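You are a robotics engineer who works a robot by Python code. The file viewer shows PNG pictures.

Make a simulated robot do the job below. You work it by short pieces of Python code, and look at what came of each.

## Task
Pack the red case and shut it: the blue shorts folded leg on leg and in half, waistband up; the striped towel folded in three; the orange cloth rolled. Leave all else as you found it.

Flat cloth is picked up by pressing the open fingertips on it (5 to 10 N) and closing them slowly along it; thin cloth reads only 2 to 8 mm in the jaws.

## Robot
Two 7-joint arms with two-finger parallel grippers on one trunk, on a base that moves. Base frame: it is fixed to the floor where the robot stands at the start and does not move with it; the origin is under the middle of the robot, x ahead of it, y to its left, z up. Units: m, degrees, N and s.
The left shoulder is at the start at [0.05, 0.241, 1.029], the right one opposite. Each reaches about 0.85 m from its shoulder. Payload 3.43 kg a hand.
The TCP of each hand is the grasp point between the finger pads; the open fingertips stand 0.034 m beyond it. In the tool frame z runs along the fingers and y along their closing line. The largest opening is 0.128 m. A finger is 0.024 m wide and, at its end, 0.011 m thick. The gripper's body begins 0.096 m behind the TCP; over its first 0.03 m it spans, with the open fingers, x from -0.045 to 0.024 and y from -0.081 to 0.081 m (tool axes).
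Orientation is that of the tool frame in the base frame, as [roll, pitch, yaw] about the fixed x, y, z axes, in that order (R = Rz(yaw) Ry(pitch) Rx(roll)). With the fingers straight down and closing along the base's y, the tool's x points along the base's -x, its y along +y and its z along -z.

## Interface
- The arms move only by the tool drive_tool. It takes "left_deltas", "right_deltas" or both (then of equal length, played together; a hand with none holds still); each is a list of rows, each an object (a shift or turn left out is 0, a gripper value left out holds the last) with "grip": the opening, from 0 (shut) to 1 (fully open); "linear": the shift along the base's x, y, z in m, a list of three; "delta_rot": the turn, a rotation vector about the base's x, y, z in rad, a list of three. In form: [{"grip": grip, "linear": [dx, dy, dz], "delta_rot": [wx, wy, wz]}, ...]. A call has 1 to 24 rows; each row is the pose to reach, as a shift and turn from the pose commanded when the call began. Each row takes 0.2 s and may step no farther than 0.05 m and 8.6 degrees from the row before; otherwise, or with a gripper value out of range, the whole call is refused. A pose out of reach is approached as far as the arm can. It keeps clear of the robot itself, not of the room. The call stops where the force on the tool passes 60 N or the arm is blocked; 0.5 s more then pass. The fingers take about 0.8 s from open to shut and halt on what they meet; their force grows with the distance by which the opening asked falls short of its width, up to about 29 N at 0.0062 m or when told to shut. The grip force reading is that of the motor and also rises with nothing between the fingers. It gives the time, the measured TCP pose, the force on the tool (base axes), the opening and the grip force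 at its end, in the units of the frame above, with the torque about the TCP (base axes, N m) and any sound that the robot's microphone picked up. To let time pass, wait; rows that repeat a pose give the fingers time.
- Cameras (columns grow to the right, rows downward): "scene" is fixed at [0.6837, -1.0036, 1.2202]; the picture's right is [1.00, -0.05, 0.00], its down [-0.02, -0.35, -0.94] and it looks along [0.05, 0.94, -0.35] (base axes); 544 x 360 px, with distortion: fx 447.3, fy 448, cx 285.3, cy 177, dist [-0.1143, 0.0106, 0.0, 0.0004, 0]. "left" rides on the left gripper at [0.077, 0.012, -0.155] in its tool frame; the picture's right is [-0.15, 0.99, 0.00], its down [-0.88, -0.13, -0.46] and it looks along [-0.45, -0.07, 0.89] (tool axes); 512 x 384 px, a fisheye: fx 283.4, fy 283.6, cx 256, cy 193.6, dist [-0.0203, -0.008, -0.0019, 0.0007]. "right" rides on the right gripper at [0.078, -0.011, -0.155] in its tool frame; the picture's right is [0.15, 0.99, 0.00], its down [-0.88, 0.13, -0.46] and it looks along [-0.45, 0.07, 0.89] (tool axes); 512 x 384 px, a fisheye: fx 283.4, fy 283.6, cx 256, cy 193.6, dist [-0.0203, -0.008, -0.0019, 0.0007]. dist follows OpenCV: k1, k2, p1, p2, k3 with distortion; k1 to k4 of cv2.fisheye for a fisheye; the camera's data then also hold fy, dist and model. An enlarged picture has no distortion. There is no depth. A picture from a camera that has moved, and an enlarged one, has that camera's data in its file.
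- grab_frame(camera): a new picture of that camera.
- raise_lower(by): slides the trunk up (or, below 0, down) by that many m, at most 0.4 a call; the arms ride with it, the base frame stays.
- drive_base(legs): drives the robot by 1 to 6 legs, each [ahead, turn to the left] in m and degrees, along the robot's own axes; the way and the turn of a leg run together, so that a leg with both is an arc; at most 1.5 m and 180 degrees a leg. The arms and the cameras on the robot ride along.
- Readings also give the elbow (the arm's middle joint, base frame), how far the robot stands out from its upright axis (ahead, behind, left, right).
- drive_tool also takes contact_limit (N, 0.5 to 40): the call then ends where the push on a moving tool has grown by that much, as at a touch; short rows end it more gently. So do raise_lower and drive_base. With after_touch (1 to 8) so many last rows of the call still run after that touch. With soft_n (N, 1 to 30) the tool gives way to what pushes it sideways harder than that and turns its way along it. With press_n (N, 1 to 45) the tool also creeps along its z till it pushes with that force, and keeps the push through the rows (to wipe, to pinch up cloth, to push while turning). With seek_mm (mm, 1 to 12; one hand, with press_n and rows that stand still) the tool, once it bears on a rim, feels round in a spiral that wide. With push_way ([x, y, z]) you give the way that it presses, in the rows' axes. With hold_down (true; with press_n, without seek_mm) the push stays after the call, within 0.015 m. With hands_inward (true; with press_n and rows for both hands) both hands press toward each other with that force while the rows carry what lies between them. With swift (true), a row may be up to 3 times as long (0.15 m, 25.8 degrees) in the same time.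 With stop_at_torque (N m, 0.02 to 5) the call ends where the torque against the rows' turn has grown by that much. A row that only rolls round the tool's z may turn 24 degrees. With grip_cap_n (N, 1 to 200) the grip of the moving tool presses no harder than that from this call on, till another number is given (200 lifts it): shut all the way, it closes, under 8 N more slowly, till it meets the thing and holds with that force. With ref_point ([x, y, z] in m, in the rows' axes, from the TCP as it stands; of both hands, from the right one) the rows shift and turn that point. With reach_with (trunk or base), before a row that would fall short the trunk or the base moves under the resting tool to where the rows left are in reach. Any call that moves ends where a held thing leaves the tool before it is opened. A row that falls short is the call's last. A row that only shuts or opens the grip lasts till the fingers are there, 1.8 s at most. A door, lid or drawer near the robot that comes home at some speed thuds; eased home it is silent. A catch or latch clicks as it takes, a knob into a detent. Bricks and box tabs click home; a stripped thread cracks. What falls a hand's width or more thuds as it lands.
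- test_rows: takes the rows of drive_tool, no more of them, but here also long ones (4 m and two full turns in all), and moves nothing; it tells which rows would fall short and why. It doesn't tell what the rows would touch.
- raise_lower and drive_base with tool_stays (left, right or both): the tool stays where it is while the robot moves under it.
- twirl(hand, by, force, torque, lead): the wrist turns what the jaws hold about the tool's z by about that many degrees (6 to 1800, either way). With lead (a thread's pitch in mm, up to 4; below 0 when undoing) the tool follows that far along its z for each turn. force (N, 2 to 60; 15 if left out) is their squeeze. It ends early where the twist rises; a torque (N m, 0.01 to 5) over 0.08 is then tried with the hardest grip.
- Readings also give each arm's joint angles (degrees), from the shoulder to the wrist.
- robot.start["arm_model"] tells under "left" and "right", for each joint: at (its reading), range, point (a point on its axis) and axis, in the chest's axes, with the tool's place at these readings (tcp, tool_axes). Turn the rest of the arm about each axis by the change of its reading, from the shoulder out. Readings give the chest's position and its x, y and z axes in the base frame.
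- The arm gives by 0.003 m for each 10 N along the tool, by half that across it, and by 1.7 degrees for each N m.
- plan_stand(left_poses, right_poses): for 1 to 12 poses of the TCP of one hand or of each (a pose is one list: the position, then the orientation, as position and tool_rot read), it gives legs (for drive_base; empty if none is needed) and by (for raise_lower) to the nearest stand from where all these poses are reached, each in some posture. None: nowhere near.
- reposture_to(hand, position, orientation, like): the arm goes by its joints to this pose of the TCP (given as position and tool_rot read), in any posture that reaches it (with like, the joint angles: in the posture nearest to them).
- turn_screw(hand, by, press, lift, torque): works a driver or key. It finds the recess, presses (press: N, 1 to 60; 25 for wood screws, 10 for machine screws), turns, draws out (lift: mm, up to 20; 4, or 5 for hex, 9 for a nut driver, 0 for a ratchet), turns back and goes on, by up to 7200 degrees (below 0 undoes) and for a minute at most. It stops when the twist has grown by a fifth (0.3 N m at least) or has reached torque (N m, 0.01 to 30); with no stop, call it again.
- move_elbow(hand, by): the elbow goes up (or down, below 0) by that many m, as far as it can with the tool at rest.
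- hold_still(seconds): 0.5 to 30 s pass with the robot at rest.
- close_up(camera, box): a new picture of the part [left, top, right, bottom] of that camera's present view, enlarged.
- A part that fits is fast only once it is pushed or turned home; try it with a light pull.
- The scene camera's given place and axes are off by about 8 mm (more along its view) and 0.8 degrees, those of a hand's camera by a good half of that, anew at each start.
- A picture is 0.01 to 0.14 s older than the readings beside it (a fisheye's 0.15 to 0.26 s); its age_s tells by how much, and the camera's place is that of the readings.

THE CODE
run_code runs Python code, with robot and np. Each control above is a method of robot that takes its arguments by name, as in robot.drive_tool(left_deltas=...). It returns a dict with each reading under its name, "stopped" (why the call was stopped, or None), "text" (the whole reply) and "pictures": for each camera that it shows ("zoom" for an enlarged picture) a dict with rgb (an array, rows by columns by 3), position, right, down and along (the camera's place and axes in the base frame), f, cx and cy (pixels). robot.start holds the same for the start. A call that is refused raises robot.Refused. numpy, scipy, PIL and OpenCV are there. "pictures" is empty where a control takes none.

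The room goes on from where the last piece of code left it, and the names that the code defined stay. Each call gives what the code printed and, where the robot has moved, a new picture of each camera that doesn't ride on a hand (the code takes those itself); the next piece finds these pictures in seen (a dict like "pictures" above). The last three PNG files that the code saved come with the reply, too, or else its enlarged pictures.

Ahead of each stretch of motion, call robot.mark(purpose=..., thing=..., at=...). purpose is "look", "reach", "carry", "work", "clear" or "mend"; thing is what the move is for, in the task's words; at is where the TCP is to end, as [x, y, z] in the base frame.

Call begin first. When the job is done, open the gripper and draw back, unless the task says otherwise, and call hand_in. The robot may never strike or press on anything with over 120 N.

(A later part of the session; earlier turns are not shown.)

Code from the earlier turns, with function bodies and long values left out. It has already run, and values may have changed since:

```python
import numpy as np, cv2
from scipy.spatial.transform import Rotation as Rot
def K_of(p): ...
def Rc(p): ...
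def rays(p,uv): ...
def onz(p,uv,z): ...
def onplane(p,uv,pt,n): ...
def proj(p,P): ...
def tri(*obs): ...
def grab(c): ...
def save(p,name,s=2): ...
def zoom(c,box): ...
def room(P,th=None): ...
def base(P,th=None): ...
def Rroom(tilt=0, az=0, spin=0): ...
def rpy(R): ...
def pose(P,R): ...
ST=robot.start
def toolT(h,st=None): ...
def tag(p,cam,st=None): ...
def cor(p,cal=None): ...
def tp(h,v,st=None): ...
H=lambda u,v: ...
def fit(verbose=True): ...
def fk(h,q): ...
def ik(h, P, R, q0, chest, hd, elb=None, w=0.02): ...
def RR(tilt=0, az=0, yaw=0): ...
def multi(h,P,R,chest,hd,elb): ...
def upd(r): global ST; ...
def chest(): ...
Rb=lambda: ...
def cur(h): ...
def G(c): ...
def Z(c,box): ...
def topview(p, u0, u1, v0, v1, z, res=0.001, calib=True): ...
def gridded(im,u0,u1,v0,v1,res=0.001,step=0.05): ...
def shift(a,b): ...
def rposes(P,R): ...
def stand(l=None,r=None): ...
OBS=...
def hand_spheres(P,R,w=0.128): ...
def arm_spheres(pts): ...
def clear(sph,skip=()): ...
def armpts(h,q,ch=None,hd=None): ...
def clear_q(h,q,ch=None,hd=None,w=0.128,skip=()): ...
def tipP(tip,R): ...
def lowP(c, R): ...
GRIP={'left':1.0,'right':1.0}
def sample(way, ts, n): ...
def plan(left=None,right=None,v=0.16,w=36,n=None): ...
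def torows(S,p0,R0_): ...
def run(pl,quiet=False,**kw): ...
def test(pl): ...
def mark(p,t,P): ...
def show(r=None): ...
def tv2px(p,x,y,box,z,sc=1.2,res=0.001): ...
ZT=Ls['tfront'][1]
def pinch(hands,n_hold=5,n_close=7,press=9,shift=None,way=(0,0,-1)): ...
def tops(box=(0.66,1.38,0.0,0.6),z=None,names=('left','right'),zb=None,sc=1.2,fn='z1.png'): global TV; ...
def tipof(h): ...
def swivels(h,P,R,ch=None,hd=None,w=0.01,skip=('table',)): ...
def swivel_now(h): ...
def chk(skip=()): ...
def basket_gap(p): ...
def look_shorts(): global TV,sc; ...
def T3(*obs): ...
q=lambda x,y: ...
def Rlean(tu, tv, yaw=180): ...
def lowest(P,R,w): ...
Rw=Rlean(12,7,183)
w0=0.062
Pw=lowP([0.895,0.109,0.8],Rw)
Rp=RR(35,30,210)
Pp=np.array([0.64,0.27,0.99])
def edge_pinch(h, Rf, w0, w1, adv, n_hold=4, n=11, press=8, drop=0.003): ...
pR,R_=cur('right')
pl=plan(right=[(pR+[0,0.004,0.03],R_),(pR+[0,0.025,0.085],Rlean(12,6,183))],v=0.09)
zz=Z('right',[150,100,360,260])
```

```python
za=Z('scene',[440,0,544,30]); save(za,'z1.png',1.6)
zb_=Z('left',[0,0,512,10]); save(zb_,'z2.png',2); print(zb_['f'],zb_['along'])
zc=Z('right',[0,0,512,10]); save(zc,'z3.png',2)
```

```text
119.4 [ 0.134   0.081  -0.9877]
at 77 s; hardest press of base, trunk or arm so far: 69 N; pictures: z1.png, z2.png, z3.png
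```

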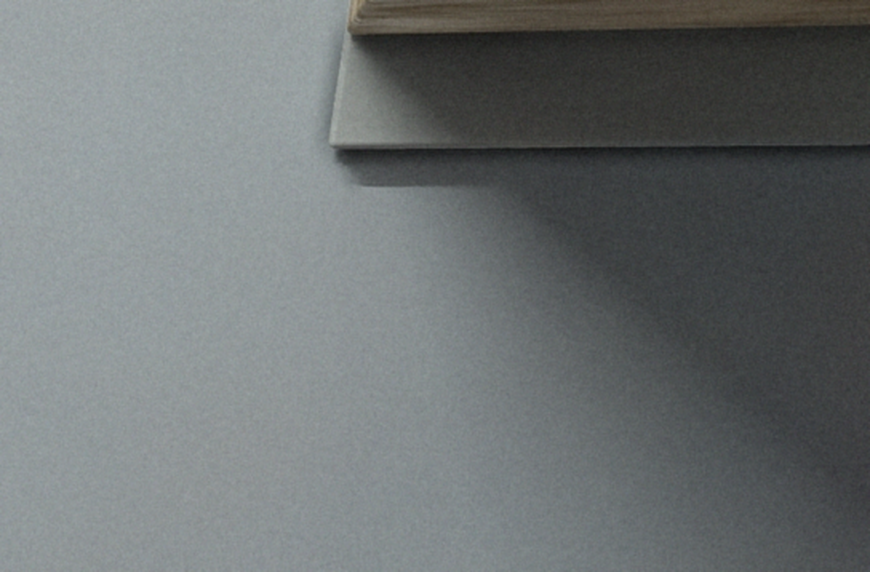

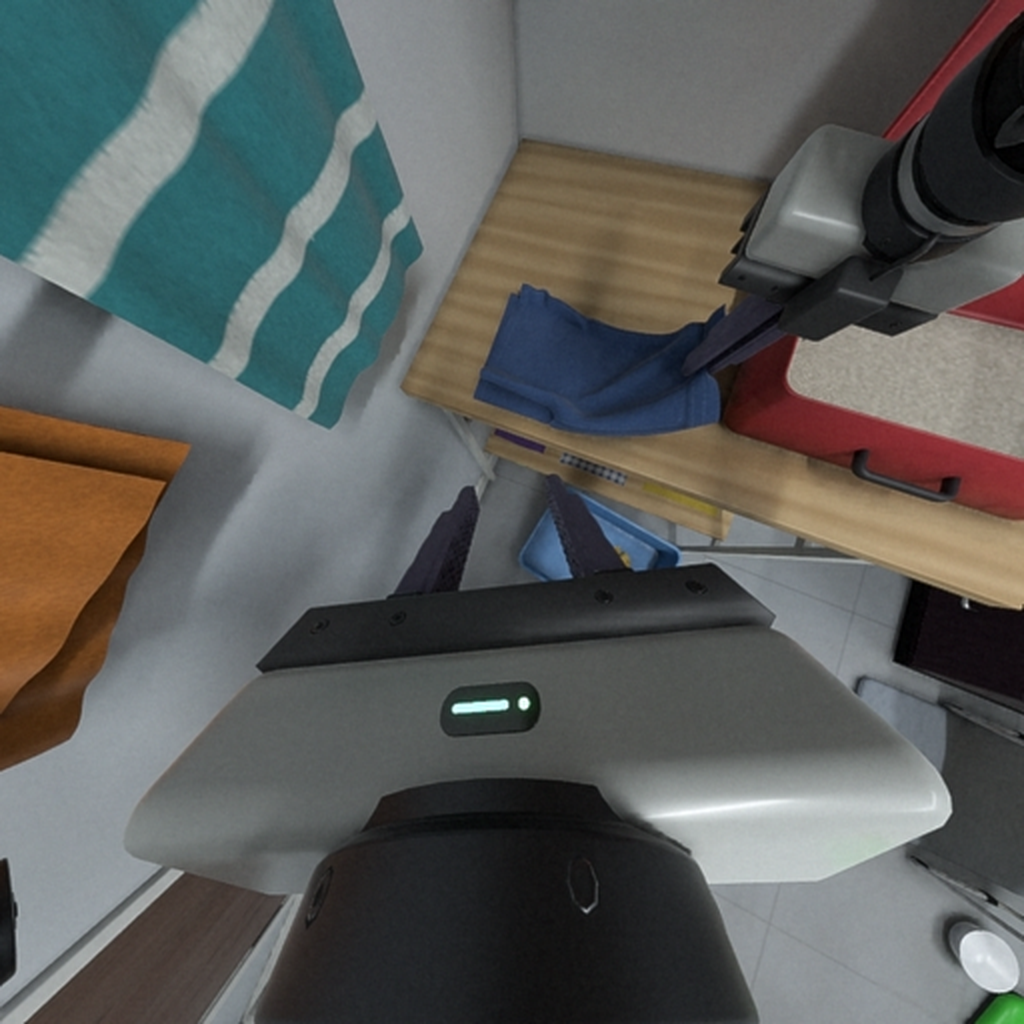

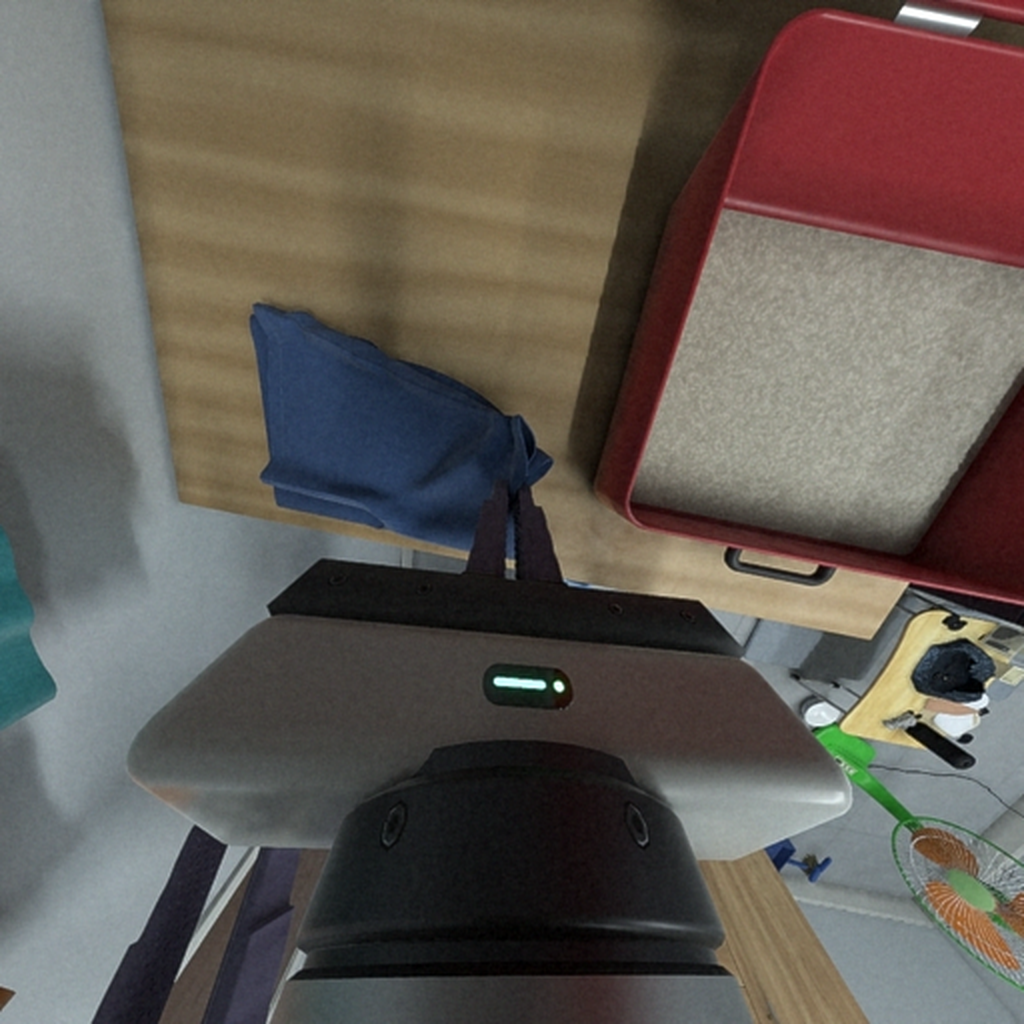

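```python
OBS['shelf']=([1.06,0.33,1.24],[1.4,0.59,1.5])
c,hd=chest()
print([clear_q('left',ST['left_joint angles'],c+[0,0,dz],hd,0.058)[:2] for dz in(0.03,0.06,0.1,0.17)])
mark('carry','blue shorts',cur('right')[0]+[0,0,0.17])
show(robot.raise_lower(by=0.17)); chk()
def tipT(t,R): return np.array(t,float)-0.034*R[:,2]
Wc=[(tipT([0.93,0.13,1.15],Rlean(18,2,183)),Rlean(18,2,183)),(tipT([0.975,0.05,1.243],Rlean(27,0,182)),Rlean(27,0,182)),(tipT([1.0,-0.08,1.243],Rlean(27,0,180)),Rlean(27,0,180)),(tipT([1.005,-0.145,1.17],Rlean(22,0,180)),Rlean(22,0,180))]
for w in Wc: swivels('right',*w)
pl=plan(right=Wc,v=0.11); test(pl)
save(Z('scene',[300,60,480,270]),'z2.png',2)
```

```text
[[(0.014, 'orange', 'upper'), (0.022, 'rail', 'upper')], [(0.014, 'orange', 'upper'), (0.021, 'rail', 'upper')], [(0.023, 'orange', 'upper'), (0.032, 'rail', 'upper')], [(0.072, 'orange', 'upper'), (0.081, 'rail', 'upper')]]
NOTE: None ['hardest press of base, trunk or arm so far: 69 N']
t 80.1 chest [0.193 0.019 1.223] hd 35.4
  l [0.6401 0.2702 1.1595] z [ 0.5   0.29 -0.82] x [0.71 0.41 0.57] F [-3.9  3.7  0.8] w 0.0577 gf 0.1 elb [0.348 0.424 1.249] q [  94    4  -70   93 -121  104   75]
  r [0.8995 0.1405 1.0696] z [ 0.21  0.09 -0.97] x [0.98 0.03 0.21] F [-0.4  2.   0.6] w 0.007 gf 25.9 elb [ 0.682 -0.123  1.237] q [  92   34  -77   58 -103   92   56]
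   left swivel,d (-12, 0.45) [(0.071, 'orange', 'upper'), (0.08, 'rail', 'upper'), (0.114, 'wall', 'upper')]
   right swivel,d (-11, 0.553) [(0.178, 'cleft', 'finger'), (0.182, 'cfront', 'finger'), (0.208, 'shelf', 'cam')]
right d 0.575 {55: (0.251, 'shelf'), 20: (0.251, 'shelf'), 0: (0.251, 'shelf'), -30: (0.251, 'shelf'), -50: (0.251, 'shelf'), -70: (0.251, 'shelf')}
right d 0.58 {55: (0.301, 'shelf'), 20: (0.301, 'shelf'), 0: (0.301, 'shelf'), -30: (0.301, 'shelf'), -50: (0.301, 'shelf'), -70: (0.301, 'shelf')}
right d 0.571 {55: (0.401, 'shelf'), 20: (0.401, 'shelf'), 0: (0.401, 'shelf'), -30: (0.401, 'shelf'), -50: (0.401, 'shelf'), -70: (0.394, 'cfront')}
right d 0.566 {55: (0.344, 'lid'), 20: (0.344, 'lid'), 0: (0.344, 'lid'), -30: (0.344, 'lid'), -50: (0.344, 'lid'), -70: (0.344, 'lid')}
22 rows: every row is in reach
   right {}
at 81 s; hardest press of base, trunk or arm so far: 69 N; pictures: scene, z2.png
```

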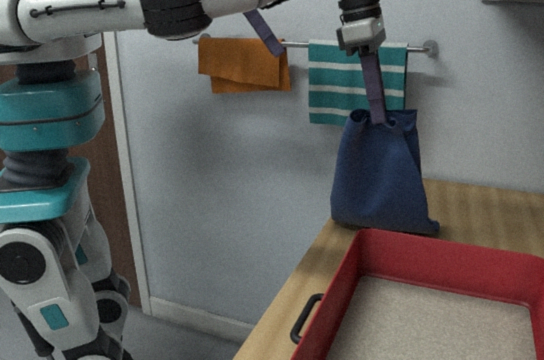

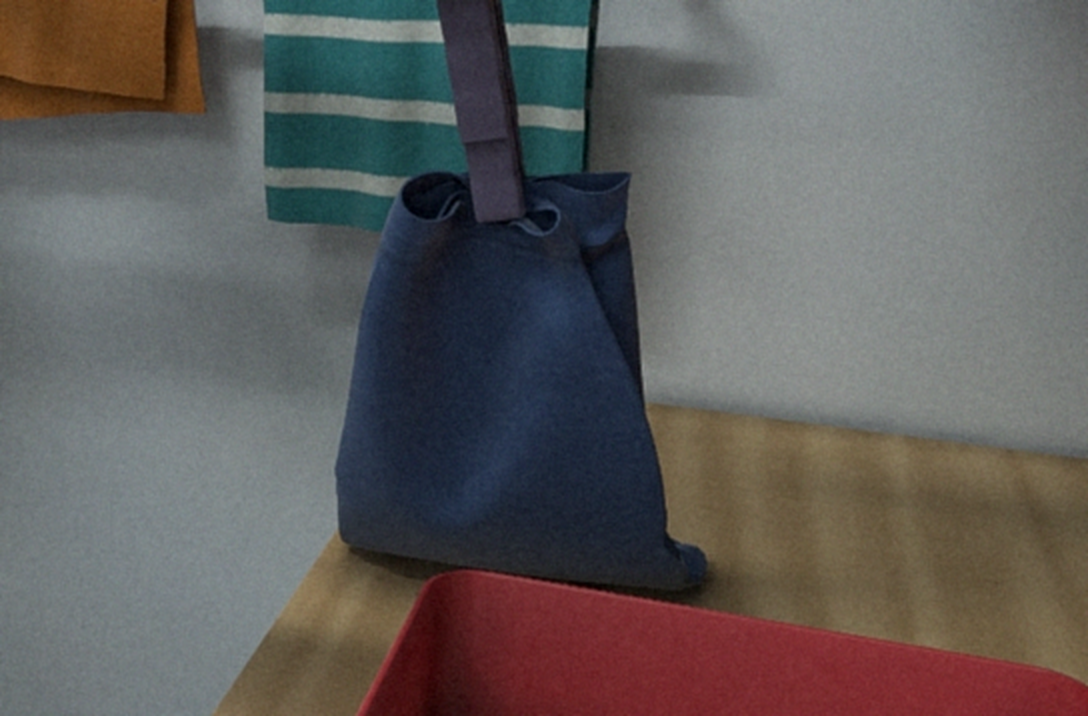

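```python
Wc=[(tipT([0.925,0.14,1.15],Rlean(18,2,183)),Rlean(18,2,183)),(tipT([0.965,0.09,1.245],Rlean(25,0,182)),Rlean(25,0,182)),(tipT([0.995,-0.03,1.247],Rlean(26,0,180)),Rlean(26,0,180)),(tipT([1.005,-0.105,1.175],Rlean(20,0,180)),Rlean(20,0,180))]
for w in Wc: swivels('right',*w)
pl=plan(right=Wc,v=0.10); test(pl)
mark('carry','blue shorts',Wc[-1][0])
r=run(pl); chk()
sc=Z('scene',[330,20,544,340]); save(sc,'z2.png',2)
lw=Z('left',[380,0,512,140]); save(lw,'z1.png',1.6)
rw=Z('right',[100,40,420,280]); save(rw,'z3.png',1.6)
```

```text
right d 0.575 {55: (0.247, 'shelf'), 20: (0.247, 'shelf'), 0: (0.247, 'shelf'), -30: (0.247, 'shelf'), -50: (0.247, 'shelf'), -70: (0.247, 'shelf')}
right d 0.597 {55: (0.27, 'shelf'), 20: (0.27, 'shelf'), 0: (0.27, 'shelf'), -30: (0.27, 'shelf'), -50: (0.27, 'shelf'), -70: (0.27, 'shelf')}
right d 0.582 {55: (0.356, 'shelf'), 20: (0.356, 'shelf'), 0: (0.356, 'shelf'), -30: (0.356, 'shelf'), -50: (0.356, 'shelf'), -70: (0.356, 'shelf')}
right d 0.579 {55: (0.342, 'lid'), 20: (0.342, 'lid'), 0: (0.342, 'lid'), -30: (0.342, 'lid'), -50: (0.342, 'lid'), -70: (0.342, 'lid')}
23 rows: every row is in reach
   right {}
NOTE: None ["right joints allow a turn about the tool's z of: [150.0, -200.0]", 'hardest press of base, trunk or arm so far: 69 N']
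t 86.2 chest [0.193 0.019 1.223] hd 35.4
  l [0.6399 0.27   1.16  ] z [ 0.5   0.29 -0.82] x [0.71 0.41 0.57] F [-3.7  2.8  0.3] w 0.0577 gf 0.1 elb [0.348 0.424 1.25 ] q [  94    3  -70   93 -121  104   75]
  r [ 0.9932 -0.1049  1.2069] z [ 0.34 -0.   -0.94] x [0.94 0.   0.34] F [0.3 1.9 2. ] w 0.007 gf 26.3 elb [ 0.666 -0.219  1.299] q [ 110   50  -81   45 -109   98   26]
   left swivel,d (-12, 0.45) [(0.072, 'orange', 'upper'), (0.081, 'rail', 'upper'), (0.114, 'wall', 'upper')]
   right swivel,d (-19, 0.579) [(0.19, 'lid', 'finger'), (0.314, 'cfront', 'finger'), (0.326, 'cleft', 'finger')]
at 88 s; hardest press of base, trunk or arm so far: 69 N; pictures: scene, z2.png, z1.png, z3.png
```

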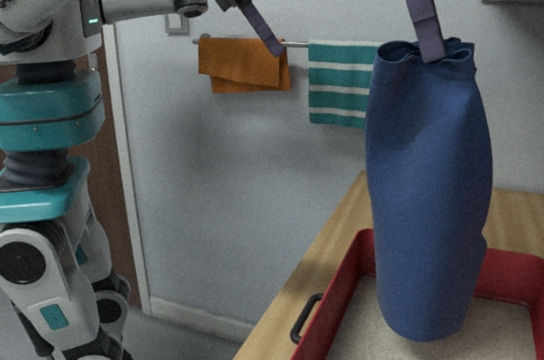

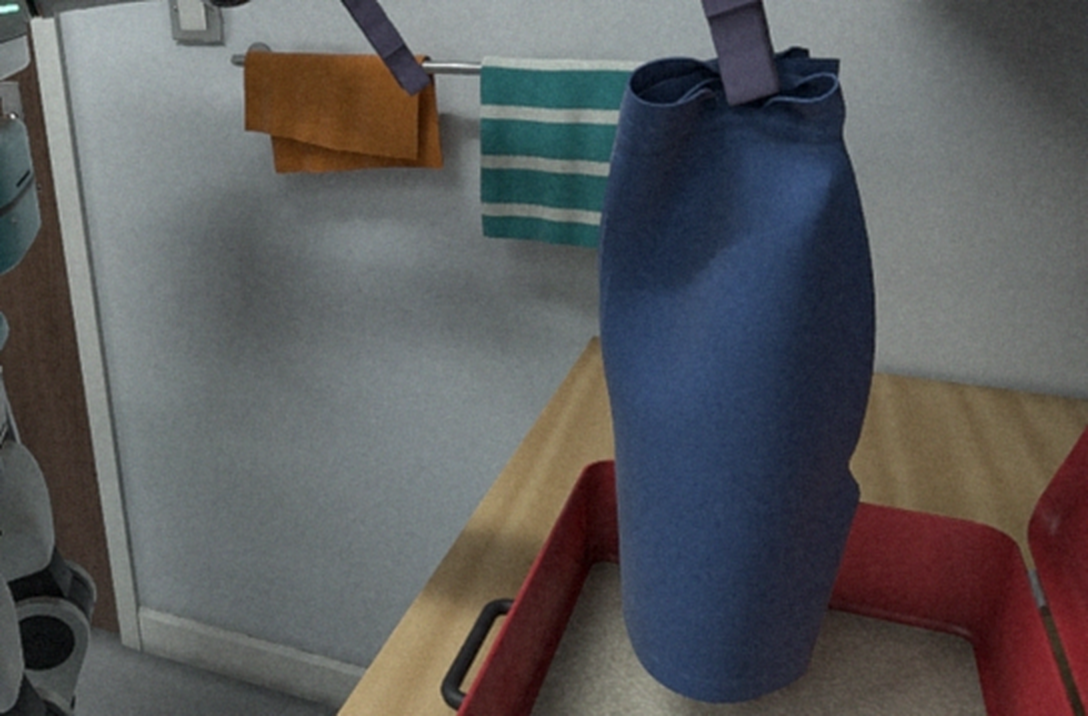

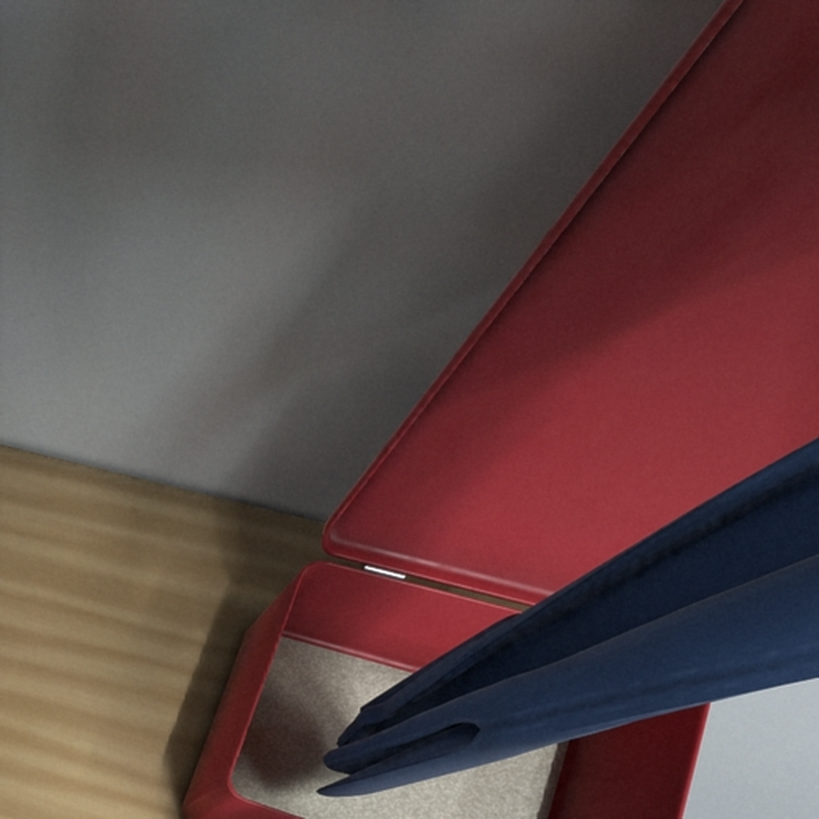

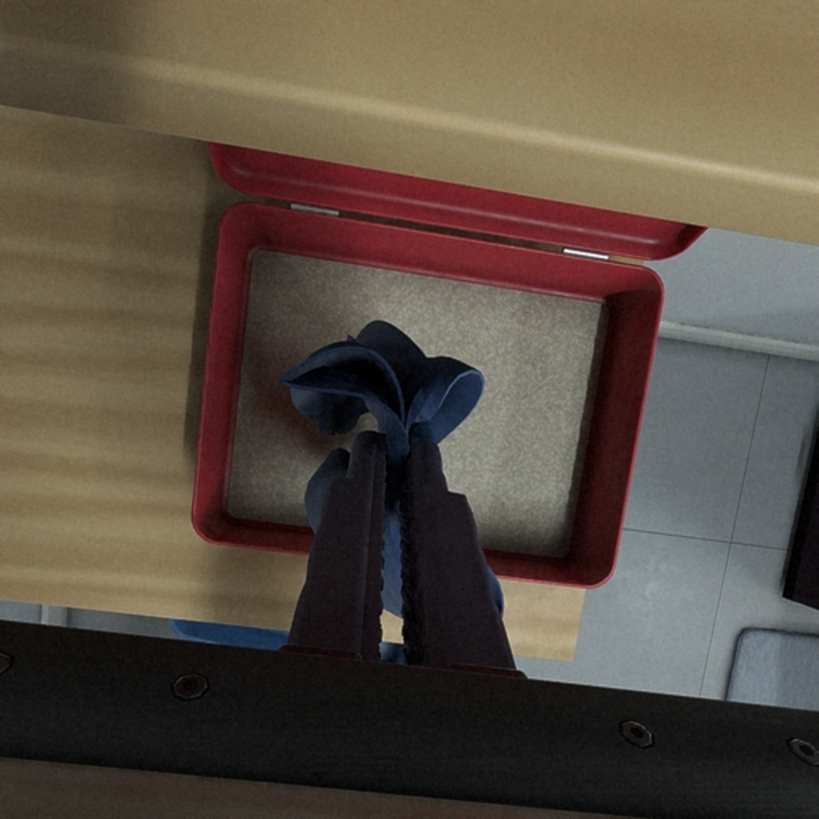

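```python
q=lambda x,y:(x/1.6,y/1.6)
nv=base([0,1,0])[0]
print('shelf at wall',room(onplane(cor(za),[q(351,33),q(335,148)],base([0,0.59,0])[0],nv)))
cr=cor(rw); print('cam',room(cr['position']))
for z in(1.28,1.29,1.30,1.31,1.32): print(z,room(onz(cr,[q(0,103),q(819,245)],z)))
print('floor',room(onz(cr,[q(253,250),q(606,302),q(568,556),q(226,515)],ZT+0.005)))
print('rim',room(onz(cr,[q(223,205),q(663,272),q(614,590),q(190,540)],0.873)))
print(T3((rw,q(300,207)),(lw,q(365,568))))
```

```text
shelf at wall [[1.057  0.59   1.2819]
 [1.0574 0.59   1.2493]]
cam [[ 1.0123 -0.0917  1.3793]]
1.28 [[ 1.0571 -0.0278  1.28  ]
 [ 1.0567 -0.1676  1.28  ]]
1.29 [[ 1.0526 -0.0343  1.29  ]
 [ 1.0522 -0.1599  1.29  ]]
1.3 [[ 1.0481 -0.0407  1.3   ]
 [ 1.0477 -0.1523  1.3   ]]
1.31 [[ 1.0436 -0.0471  1.31  ]
 [ 1.0433 -0.1446  1.31  ]]
1.32 [[ 1.0391 -0.0535  1.32  ]
 [ 1.0388 -0.137   1.32  ]]
floor [[ 1.1837  0.0416  0.7837]
 [ 1.187  -0.3276  0.7837]
 [ 0.9126 -0.3337  0.7837]
 [ 0.9119  0.0424  0.7837]]
rim [[ 1.1904  0.0501  0.873 ]
 [ 1.194  -0.3393  0.873 ]
 [ 0.9002 -0.3478  0.873 ]
 [ 0.9002  0.052   0.873 ]]
(array([ 1.2003, -0.0137,  0.8677]), [0.0007, 0.0007])
at 88 s; hardest press of base, trunk or arm so far: 69 N; pictures: none, as the robot has not moved
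```

```python
OBS['shelf']=([1.045,-0.6,1.275],[1.4,0.59,1.315]); OBS['cleat']=([1.055,0.565,1.245],[1.4,0.59,1.28])
OBS['cright']=([0.893,-0.35,0.78],[1.2,-0.34,0.875]); OBS['cback']=([1.19,-0.35,0.78],[1.2,0.056,0.875]); OBS['lid']=([1.195,-0.355,0.873],[1.29,0.056,1.18])
def gate(pl,lim=0.005,skip=('table',)):
    ok=True
    for h,S in pl.items():
        for p,R,g in S:
            d=clear(hand_spheres(p,R,max(g*0.128,0.004)),skip)[0]
            if d[0]<lim: ok=False; print('TOO CLOSE',h,d,p.round(3)); break
    n=len(next(iter(pl.values()))); idx=np.unique(np.linspace(0,n-1,min(n,24)).round().astype(int))
    t=robot.test_rows(**{h+'_deltas':torows([S[i] for i in idx],*cur(h)) for h,S in pl.items()})['text']
    if 'every row is in reach' not in t: ok=False; print(t)
    return ok
Wc=[(tipT([1.0,-0.125,1.145],Rlean(23,0,180)),Rlean(23,0,180)),(tipT([1.0,-0.20,1.09],Rlean(23,-4,180)),Rlean(23,-4,180)),(tipT([1.003,-0.285,1.02],Rlean(21,-8,180)),Rlean(21,-8,180))]
for w in Wc: swivels('right',*w)
pl=plan(right=Wc,v=0.09); test(pl)
if gate(pl):
    mark('work','blue shorts',Wc[-1][0])
    r=run(pl); chk()
    sc=Z('scene',[330,120,544,360]); save(sc,'z2.png',2)
    rw=Z('right',[40,40,360,280]); save(rw,'z3.png',2)
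```

```text
right d 0.549 {55: (0.122, 'shelf'), 20: (0.122, 'shelf'), 0: (0.122, 'shelf'), -30: (0.122, 'shelf'), -50: (0.122, 'shelf'), -70: (0.122, 'shelf')}
right d 0.535 {55: (0.104, 'shelf'), 20: (0.104, 'shelf'), 0: (0.104, 'shelf'), -30: (0.104, 'shelf'), -50: (0.104, 'shelf'), -70: (0.104, 'shelf')}
right d 0.545 {55: (0.091, 'shelf'), 20: (0.091, 'shelf'), 0: (0.091, 'shelf'), -30: (0.091, 'shelf'), -50: (0.091, 'shelf'), -70: (0.091, 'shelf')}
14 rows: every row is in reach
   right {'shelf': (0.023, 'cam', 9)}
NOTE: None ["right joints allow a turn about the tool's z of: [150.0, -190.0]", 'hardest press of base, trunk or arm so far: 69 N']
t 94.6 chest [0.193 0.019 1.223] hd 35.4
  l [0.64   0.2699 1.16  ] z [ 0.5   0.29 -0.82] x [0.71 0.41 0.57] F [-4.2  1.8  0.4] w 0.0577 gf 0.1 elb [0.348 0.424 1.25 ] q [  94    3  -70   93 -121  104   75]
  r [ 0.9908 -0.2812  1.0516] z [ 0.35 -0.13 -0.93] x [0.93 0.05 0.35] F [0.8 3.  1.8] w 0.007 gf 25.4 elb [ 0.622 -0.335  1.229] q [  92   76  -83   61 -108   81   19]
   left swivel,d (-12, 0.45) [(0.072, 'orange', 'upper'), (0.081, 'rail', 'upper'), (0.114, 'wall', 'upper')]
   right swivel,d (-7, 0.546) [(0.034, 'shelf', 'cam'), (0.151, 'cright', 'finger'), (0.17, 'cfront', 'finger')]
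at 95 s; hardest press of base, trunk or arm so far: 69 N; pictures: scene, z2.png, z3.png
```

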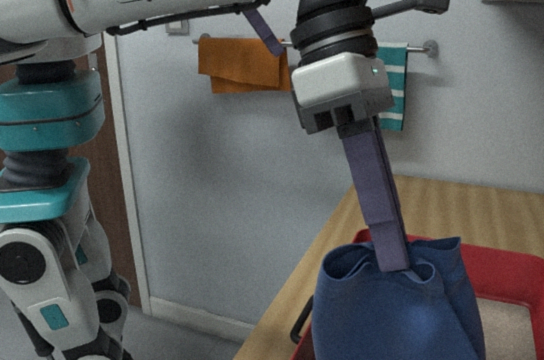

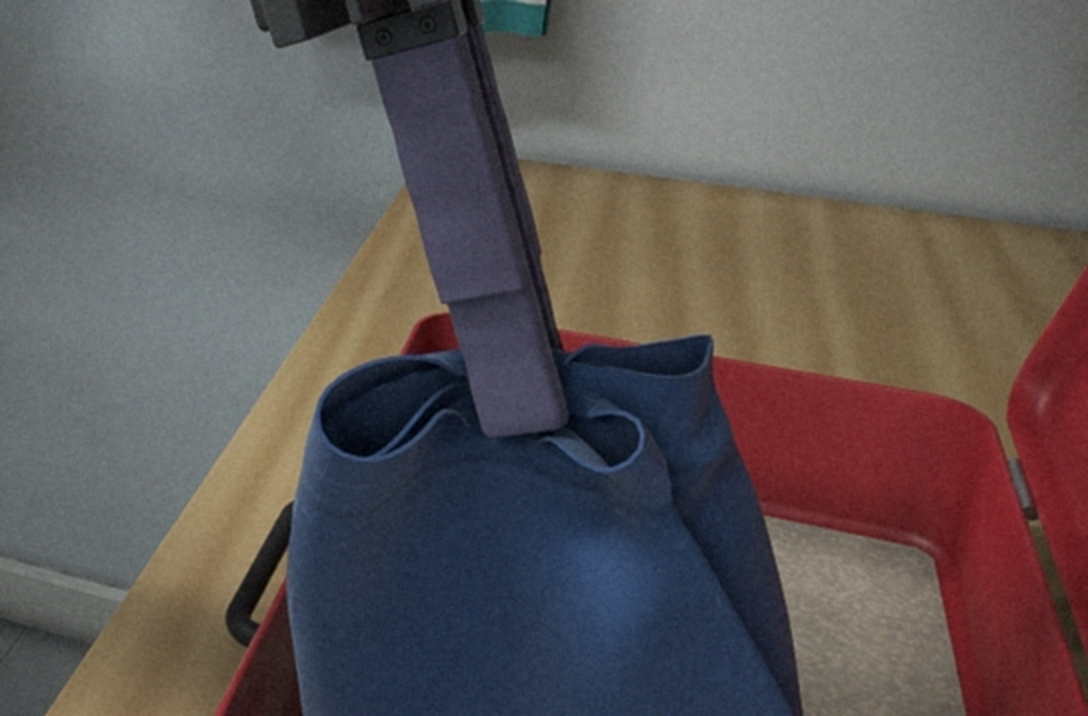

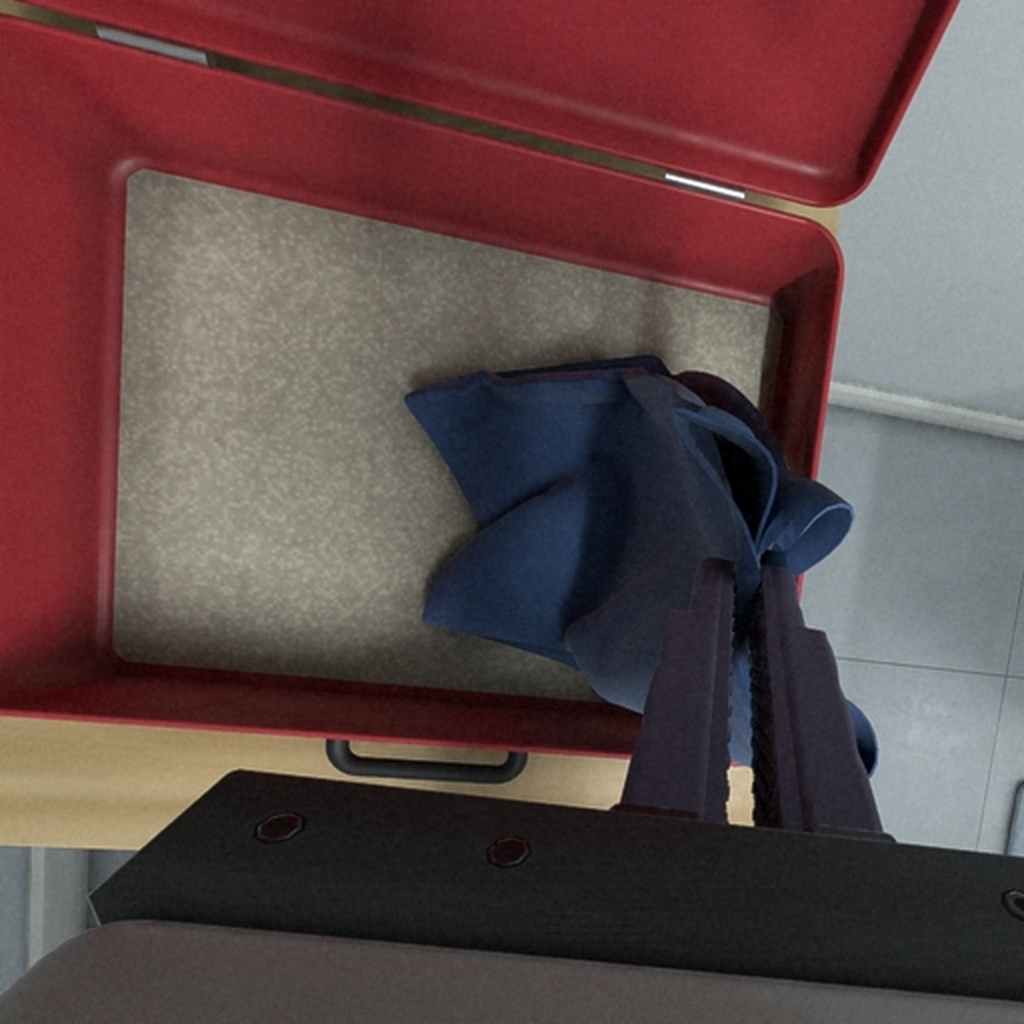

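```python
rw=Z('right',[130,100,280,250]); save(rw,'z1.png',2)
lw=Z('left',[430,40,512,130]); save(lw,'z2.png',2)
bc=(0.88,1.22,-0.37,0.07)
save(gridded(topview(rw,*bc,ZT+0.01,res=0.0005),*bc,res=0.0005),'z3.png',1)
```

```text
at 95 s; hardest press of base, trunk or arm so far: 69 N; pictures: z1.png, z2.png, z3.png
```

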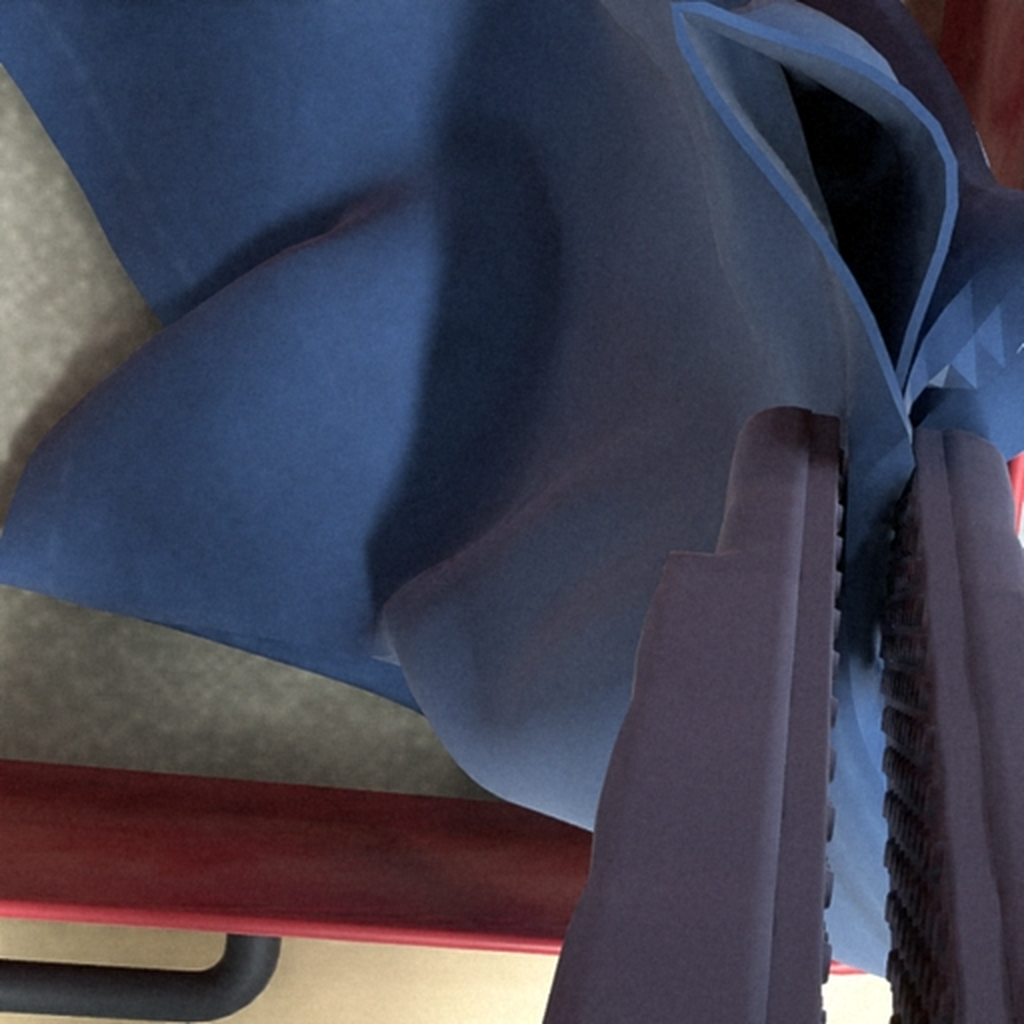

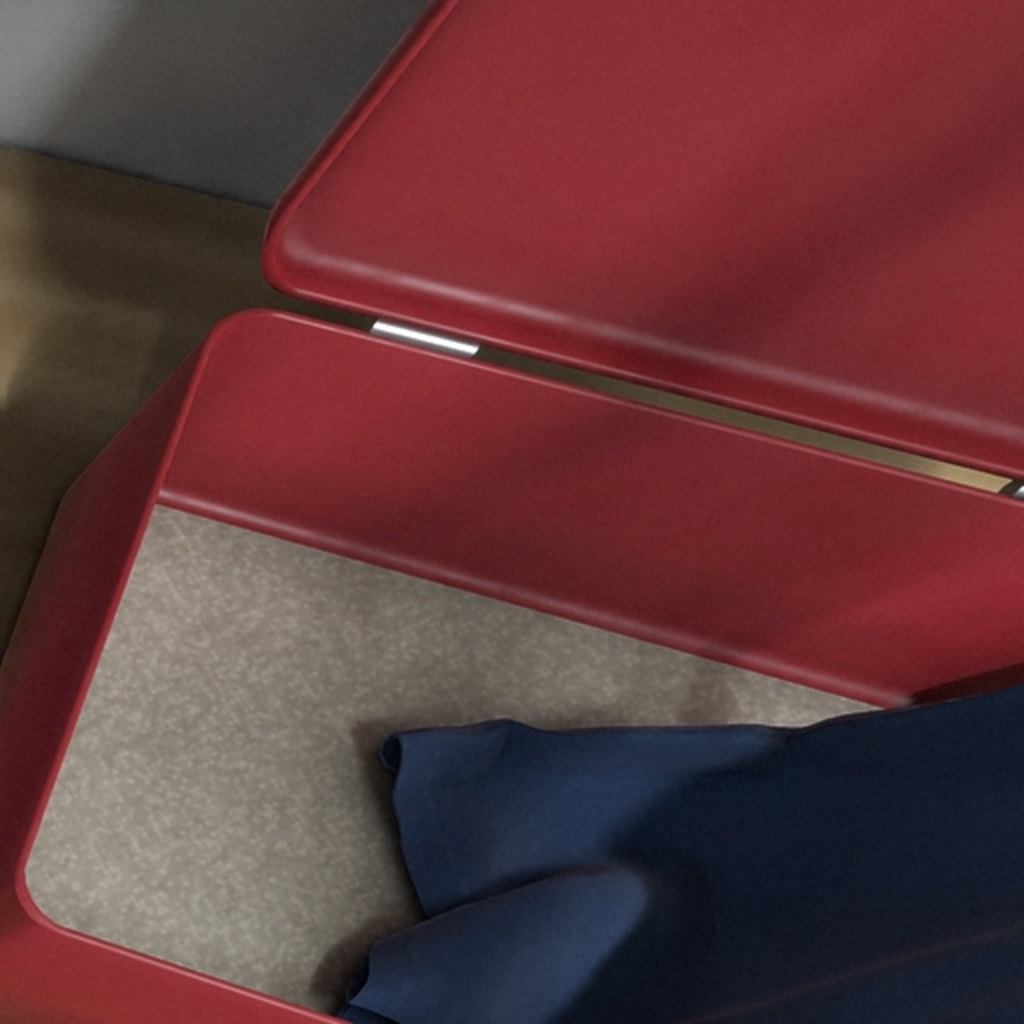

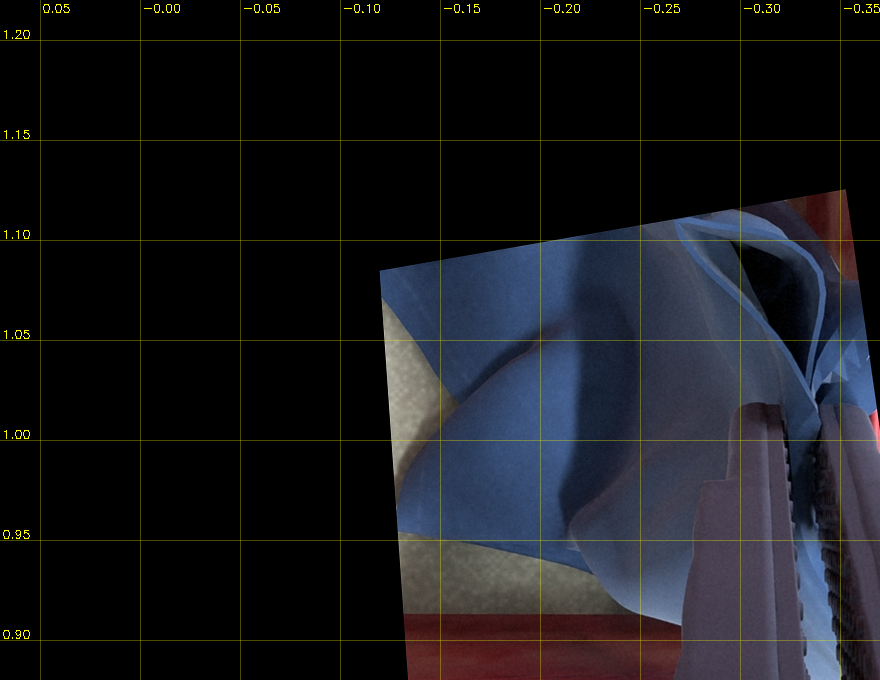

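```python
def TW(t,tu,tv,yaw=180,g=None):
    R=Rlean(tu,tv,yaw); return (tipT(t,R),R,g)
Wc=[TW([1.0,-0.20,1.10],23,-4),TW([0.998,-0.10,1.165],24,0),TW([0.998,-0.035,1.165],24,0)]
pl=plan(right=Wc,v=0.13)
mark('mend','blue shorts',Wc[-1][0])
if gate(pl):
    r=run(pl,quiet=True)
    Wc=[TW([0.998,-0.06,1.135],24,0),TW([0.998,-0.15,1.112],24,-2),TW([1.0,-0.24,1.075],23,-5),TW([1.0,-0.305,1.025],22,-8)]
    pl=plan(right=Wc,v=0.09)
    if gate(pl):
        mark('work','blue shorts',Wc[-1][0]); r=run(pl); chk()
        rw=Z('right',[40,40,360,280]); save(rw,'z1.png',2)
        lw=Z('left',[430,40,512,130]); save(lw,'z2.png',1.5)
        save(gridded(topview(rw,*bc,ZT+0.01,res=0.0005),*bc,res=0.0005),'z3.png',1)
```

```text
NOTE: None ["right joints allow a turn about the tool's z of: [150.0, -190.0]", 'hardest press of base, trunk or arm so far: 69 N']
t 102.6 chest [0.193 0.019 1.225] hd 35.4
  l [0.64   0.2699 1.16  ] z [ 0.5   0.29 -0.82] x [0.71 0.41 0.57] F [-2.5  2.6  1.3] w 0.0577 gf 0.1 elb [0.348 0.424 1.25 ] q [  93    4  -70   93 -121  104   75]
  r [ 0.9873 -0.3003  1.0569] z [ 0.37 -0.13 -0.92] x [0.93 0.06 0.37] F [0.6 3.3 2.5] w 0.007 gf 25.6 elb [ 0.612 -0.347  1.229] q [  90   78  -80   63 -109   81   17]
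   left swivel,d (-12, 0.449) [(0.072, 'orange', 'upper'), (0.081, 'rail', 'upper'), (0.114, 'wall', 'upper')]
   right swivel,d (-9, 0.542) [(0.035, 'shelf', 'cam'), (0.152, 'cright', 'finger'), (0.173, 'cfront', 'finger')]
at 103 s; hardest press of base, trunk or arm so far: 69 N; pictures: scene, z1.png, z2.png, z3.png
```

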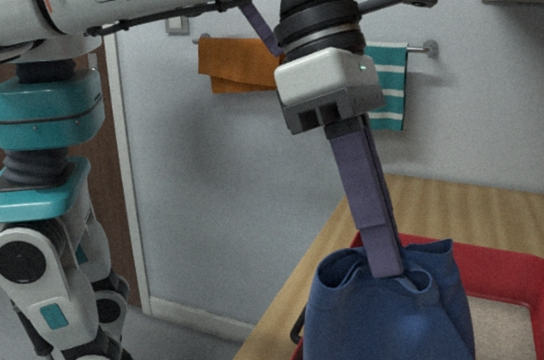

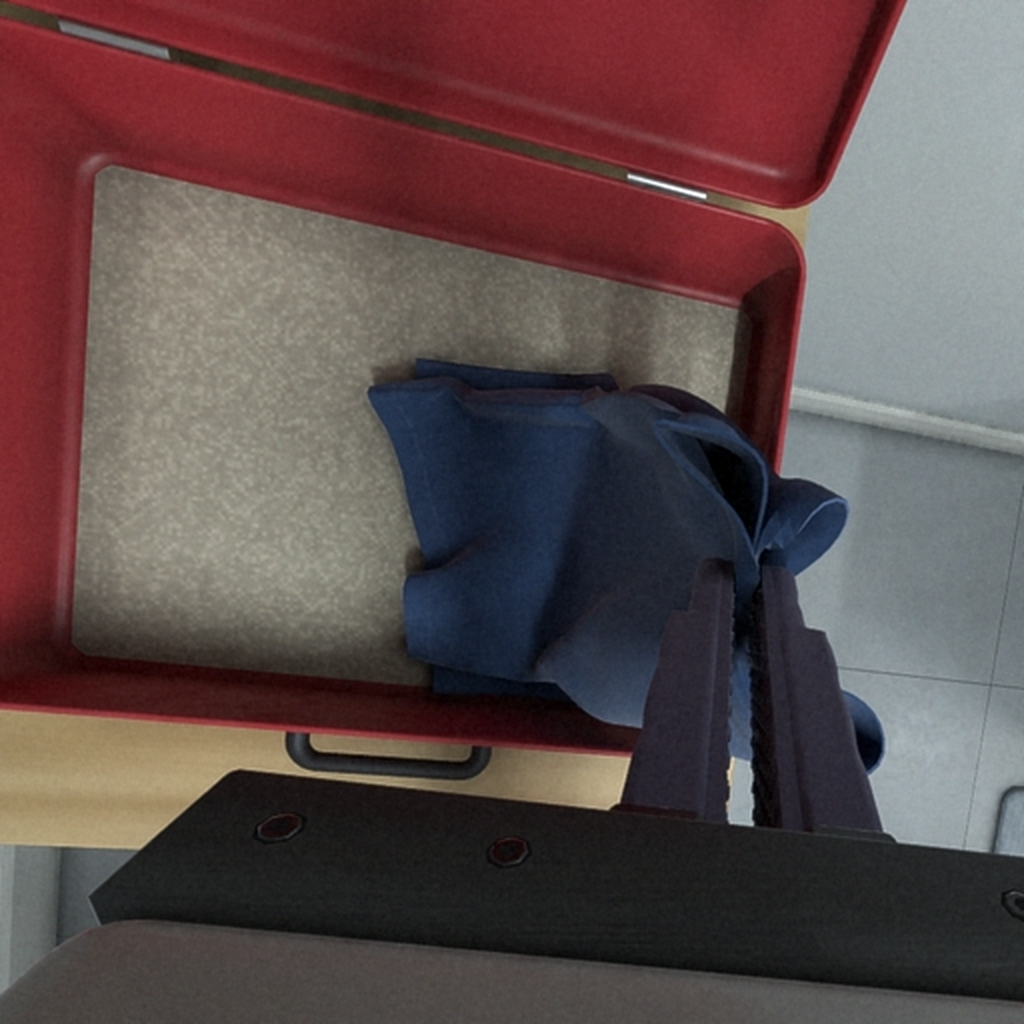

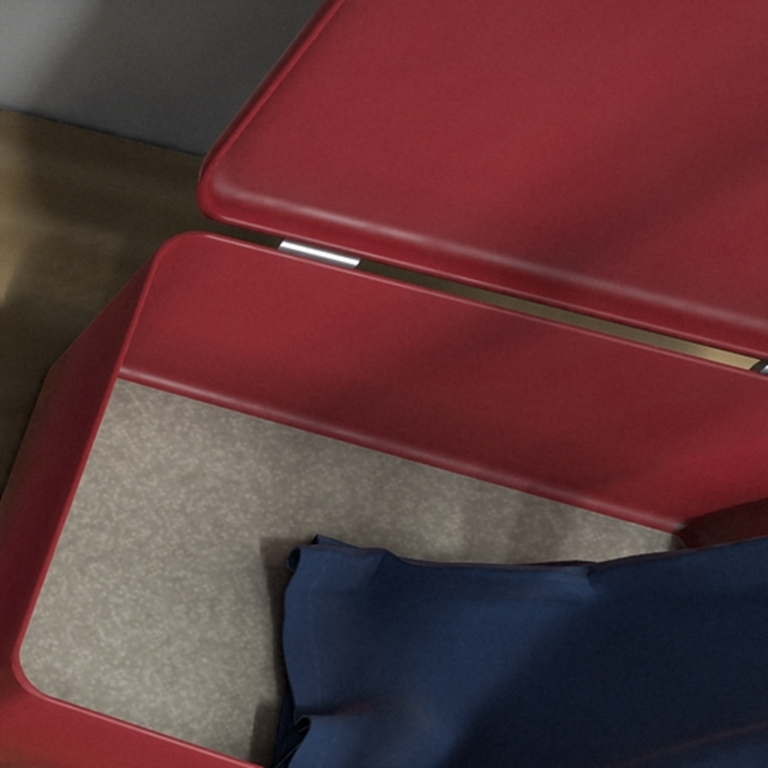

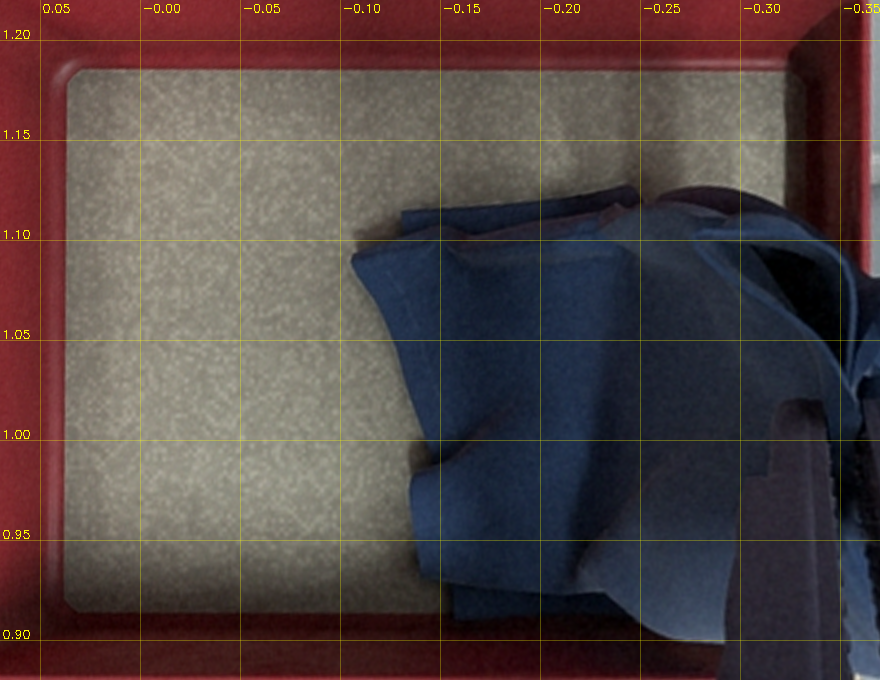

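```python
Wc=[TW([1.008,-0.335,0.975],20,-10),TW([1.012,-0.325,0.948],19,-15),TW([1.015,-0.255,0.915],20,-24),TW([1.016,-0.19,0.862],21,-30),TW([1.016,-0.165,0.835],22,-31)]
for w in Wc: swivels('right',w[0],w[1])
pl=plan(right=Wc,v=0.085,w=25); test(pl)
if gate(pl):
    mark('work','blue shorts',Wc[-1][0]); r=run(pl); chk()
    rw=Z('right',[110,60,450,280]); save(rw,'z1.png',2)
    sc=Z('scene',[310,250,544,360]); save(sc,'z2.png',2)
    save(gridded(topview(rw,*bc,ZT+0.015,res=0.0005),*bc,res=0.0005),'z3.png',1)
```

```text
right d 0.561 {55: (0.091, 'shelf'), 20: (0.091, 'shelf'), 0: (0.091, 'shelf'), -30: (0.091, 'shelf'), -50: (0.091, 'shelf'), -70: (0.091, 'shelf')}
right d 0.563 {55: (0.097, 'shelf'), 20: (0.097, 'shelf'), 0: (0.097, 'shelf'), -30: (0.097, 'shelf'), -50: (0.097, 'shelf'), -70: (0.097, 'shelf')}
right d 0.555 {55: (0.129, 'shelf'), 20: (0.129, 'shelf'), 0: (0.129, 'shelf'), -30: (0.129, 'shelf'), -50: (0.129, 'shelf'), -70: (0.129, 'shelf')}
right d 0.571 {55: (0.16, 'cfront'), 20: (0.16, 'cfront'), 0: (0.16, 'cfront'), -30: (0.16, 'cfront'), -50: (0.159, 'cfront'), -70: (0.156, 'cfront')}
right d 0.58 {55: (0.129, 'cfront'), 20: (0.129, 'cfront'), 0: (0.129, 'cfront'), -30: (0.129, 'cfront'), -50: (0.129, 'cfront'), -70: (0.129, 'cfront')}
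18 rows: every row is in reach
   right {'cfront': (0.026, 'body', 17)}
NOTE: None ["right joints allow a turn about the tool's z of: [130.0, -220.0]", 'hardest press of base, trunk or arm so far: 69 N']
t 106.8 chest [0.193 0.019 1.227] hd 35.4
  l [0.6399 0.2701 1.1599] z [ 0.5   0.29 -0.82] x [0.71 0.41 0.57] F [-3.8  2.8  0.9] w 0.0577 gf 0.1 elb [0.348 0.424 1.251] q [  93    4  -70   93 -121  104   75]
  r [ 1.0031 -0.1483  0.8618] z [ 0.38 -0.48 -0.79] x [0.93 0.2  0.32] F [1.8 2.  2.4] w 0.007 gf 25.1 elb [ 0.673 -0.181  1.154] q [  73   44  -95   44 -126   72   42]
   left swivel,d (-12, 0.449) [(0.073, 'orange', 'upper'), (0.082, 'rail', 'upper'), (0.114, 'wall', 'upper')]
   right swivel,d (12, 0.581) [(0.025, 'cfront', 'body'), (0.048, 'table', 'finger'), (0.071, 'cleft', 'body')]
at 107 s; hardest press of base, trunk or arm so far: 69 N; pictures: scene, z1.png, z2.png, z3.png
```

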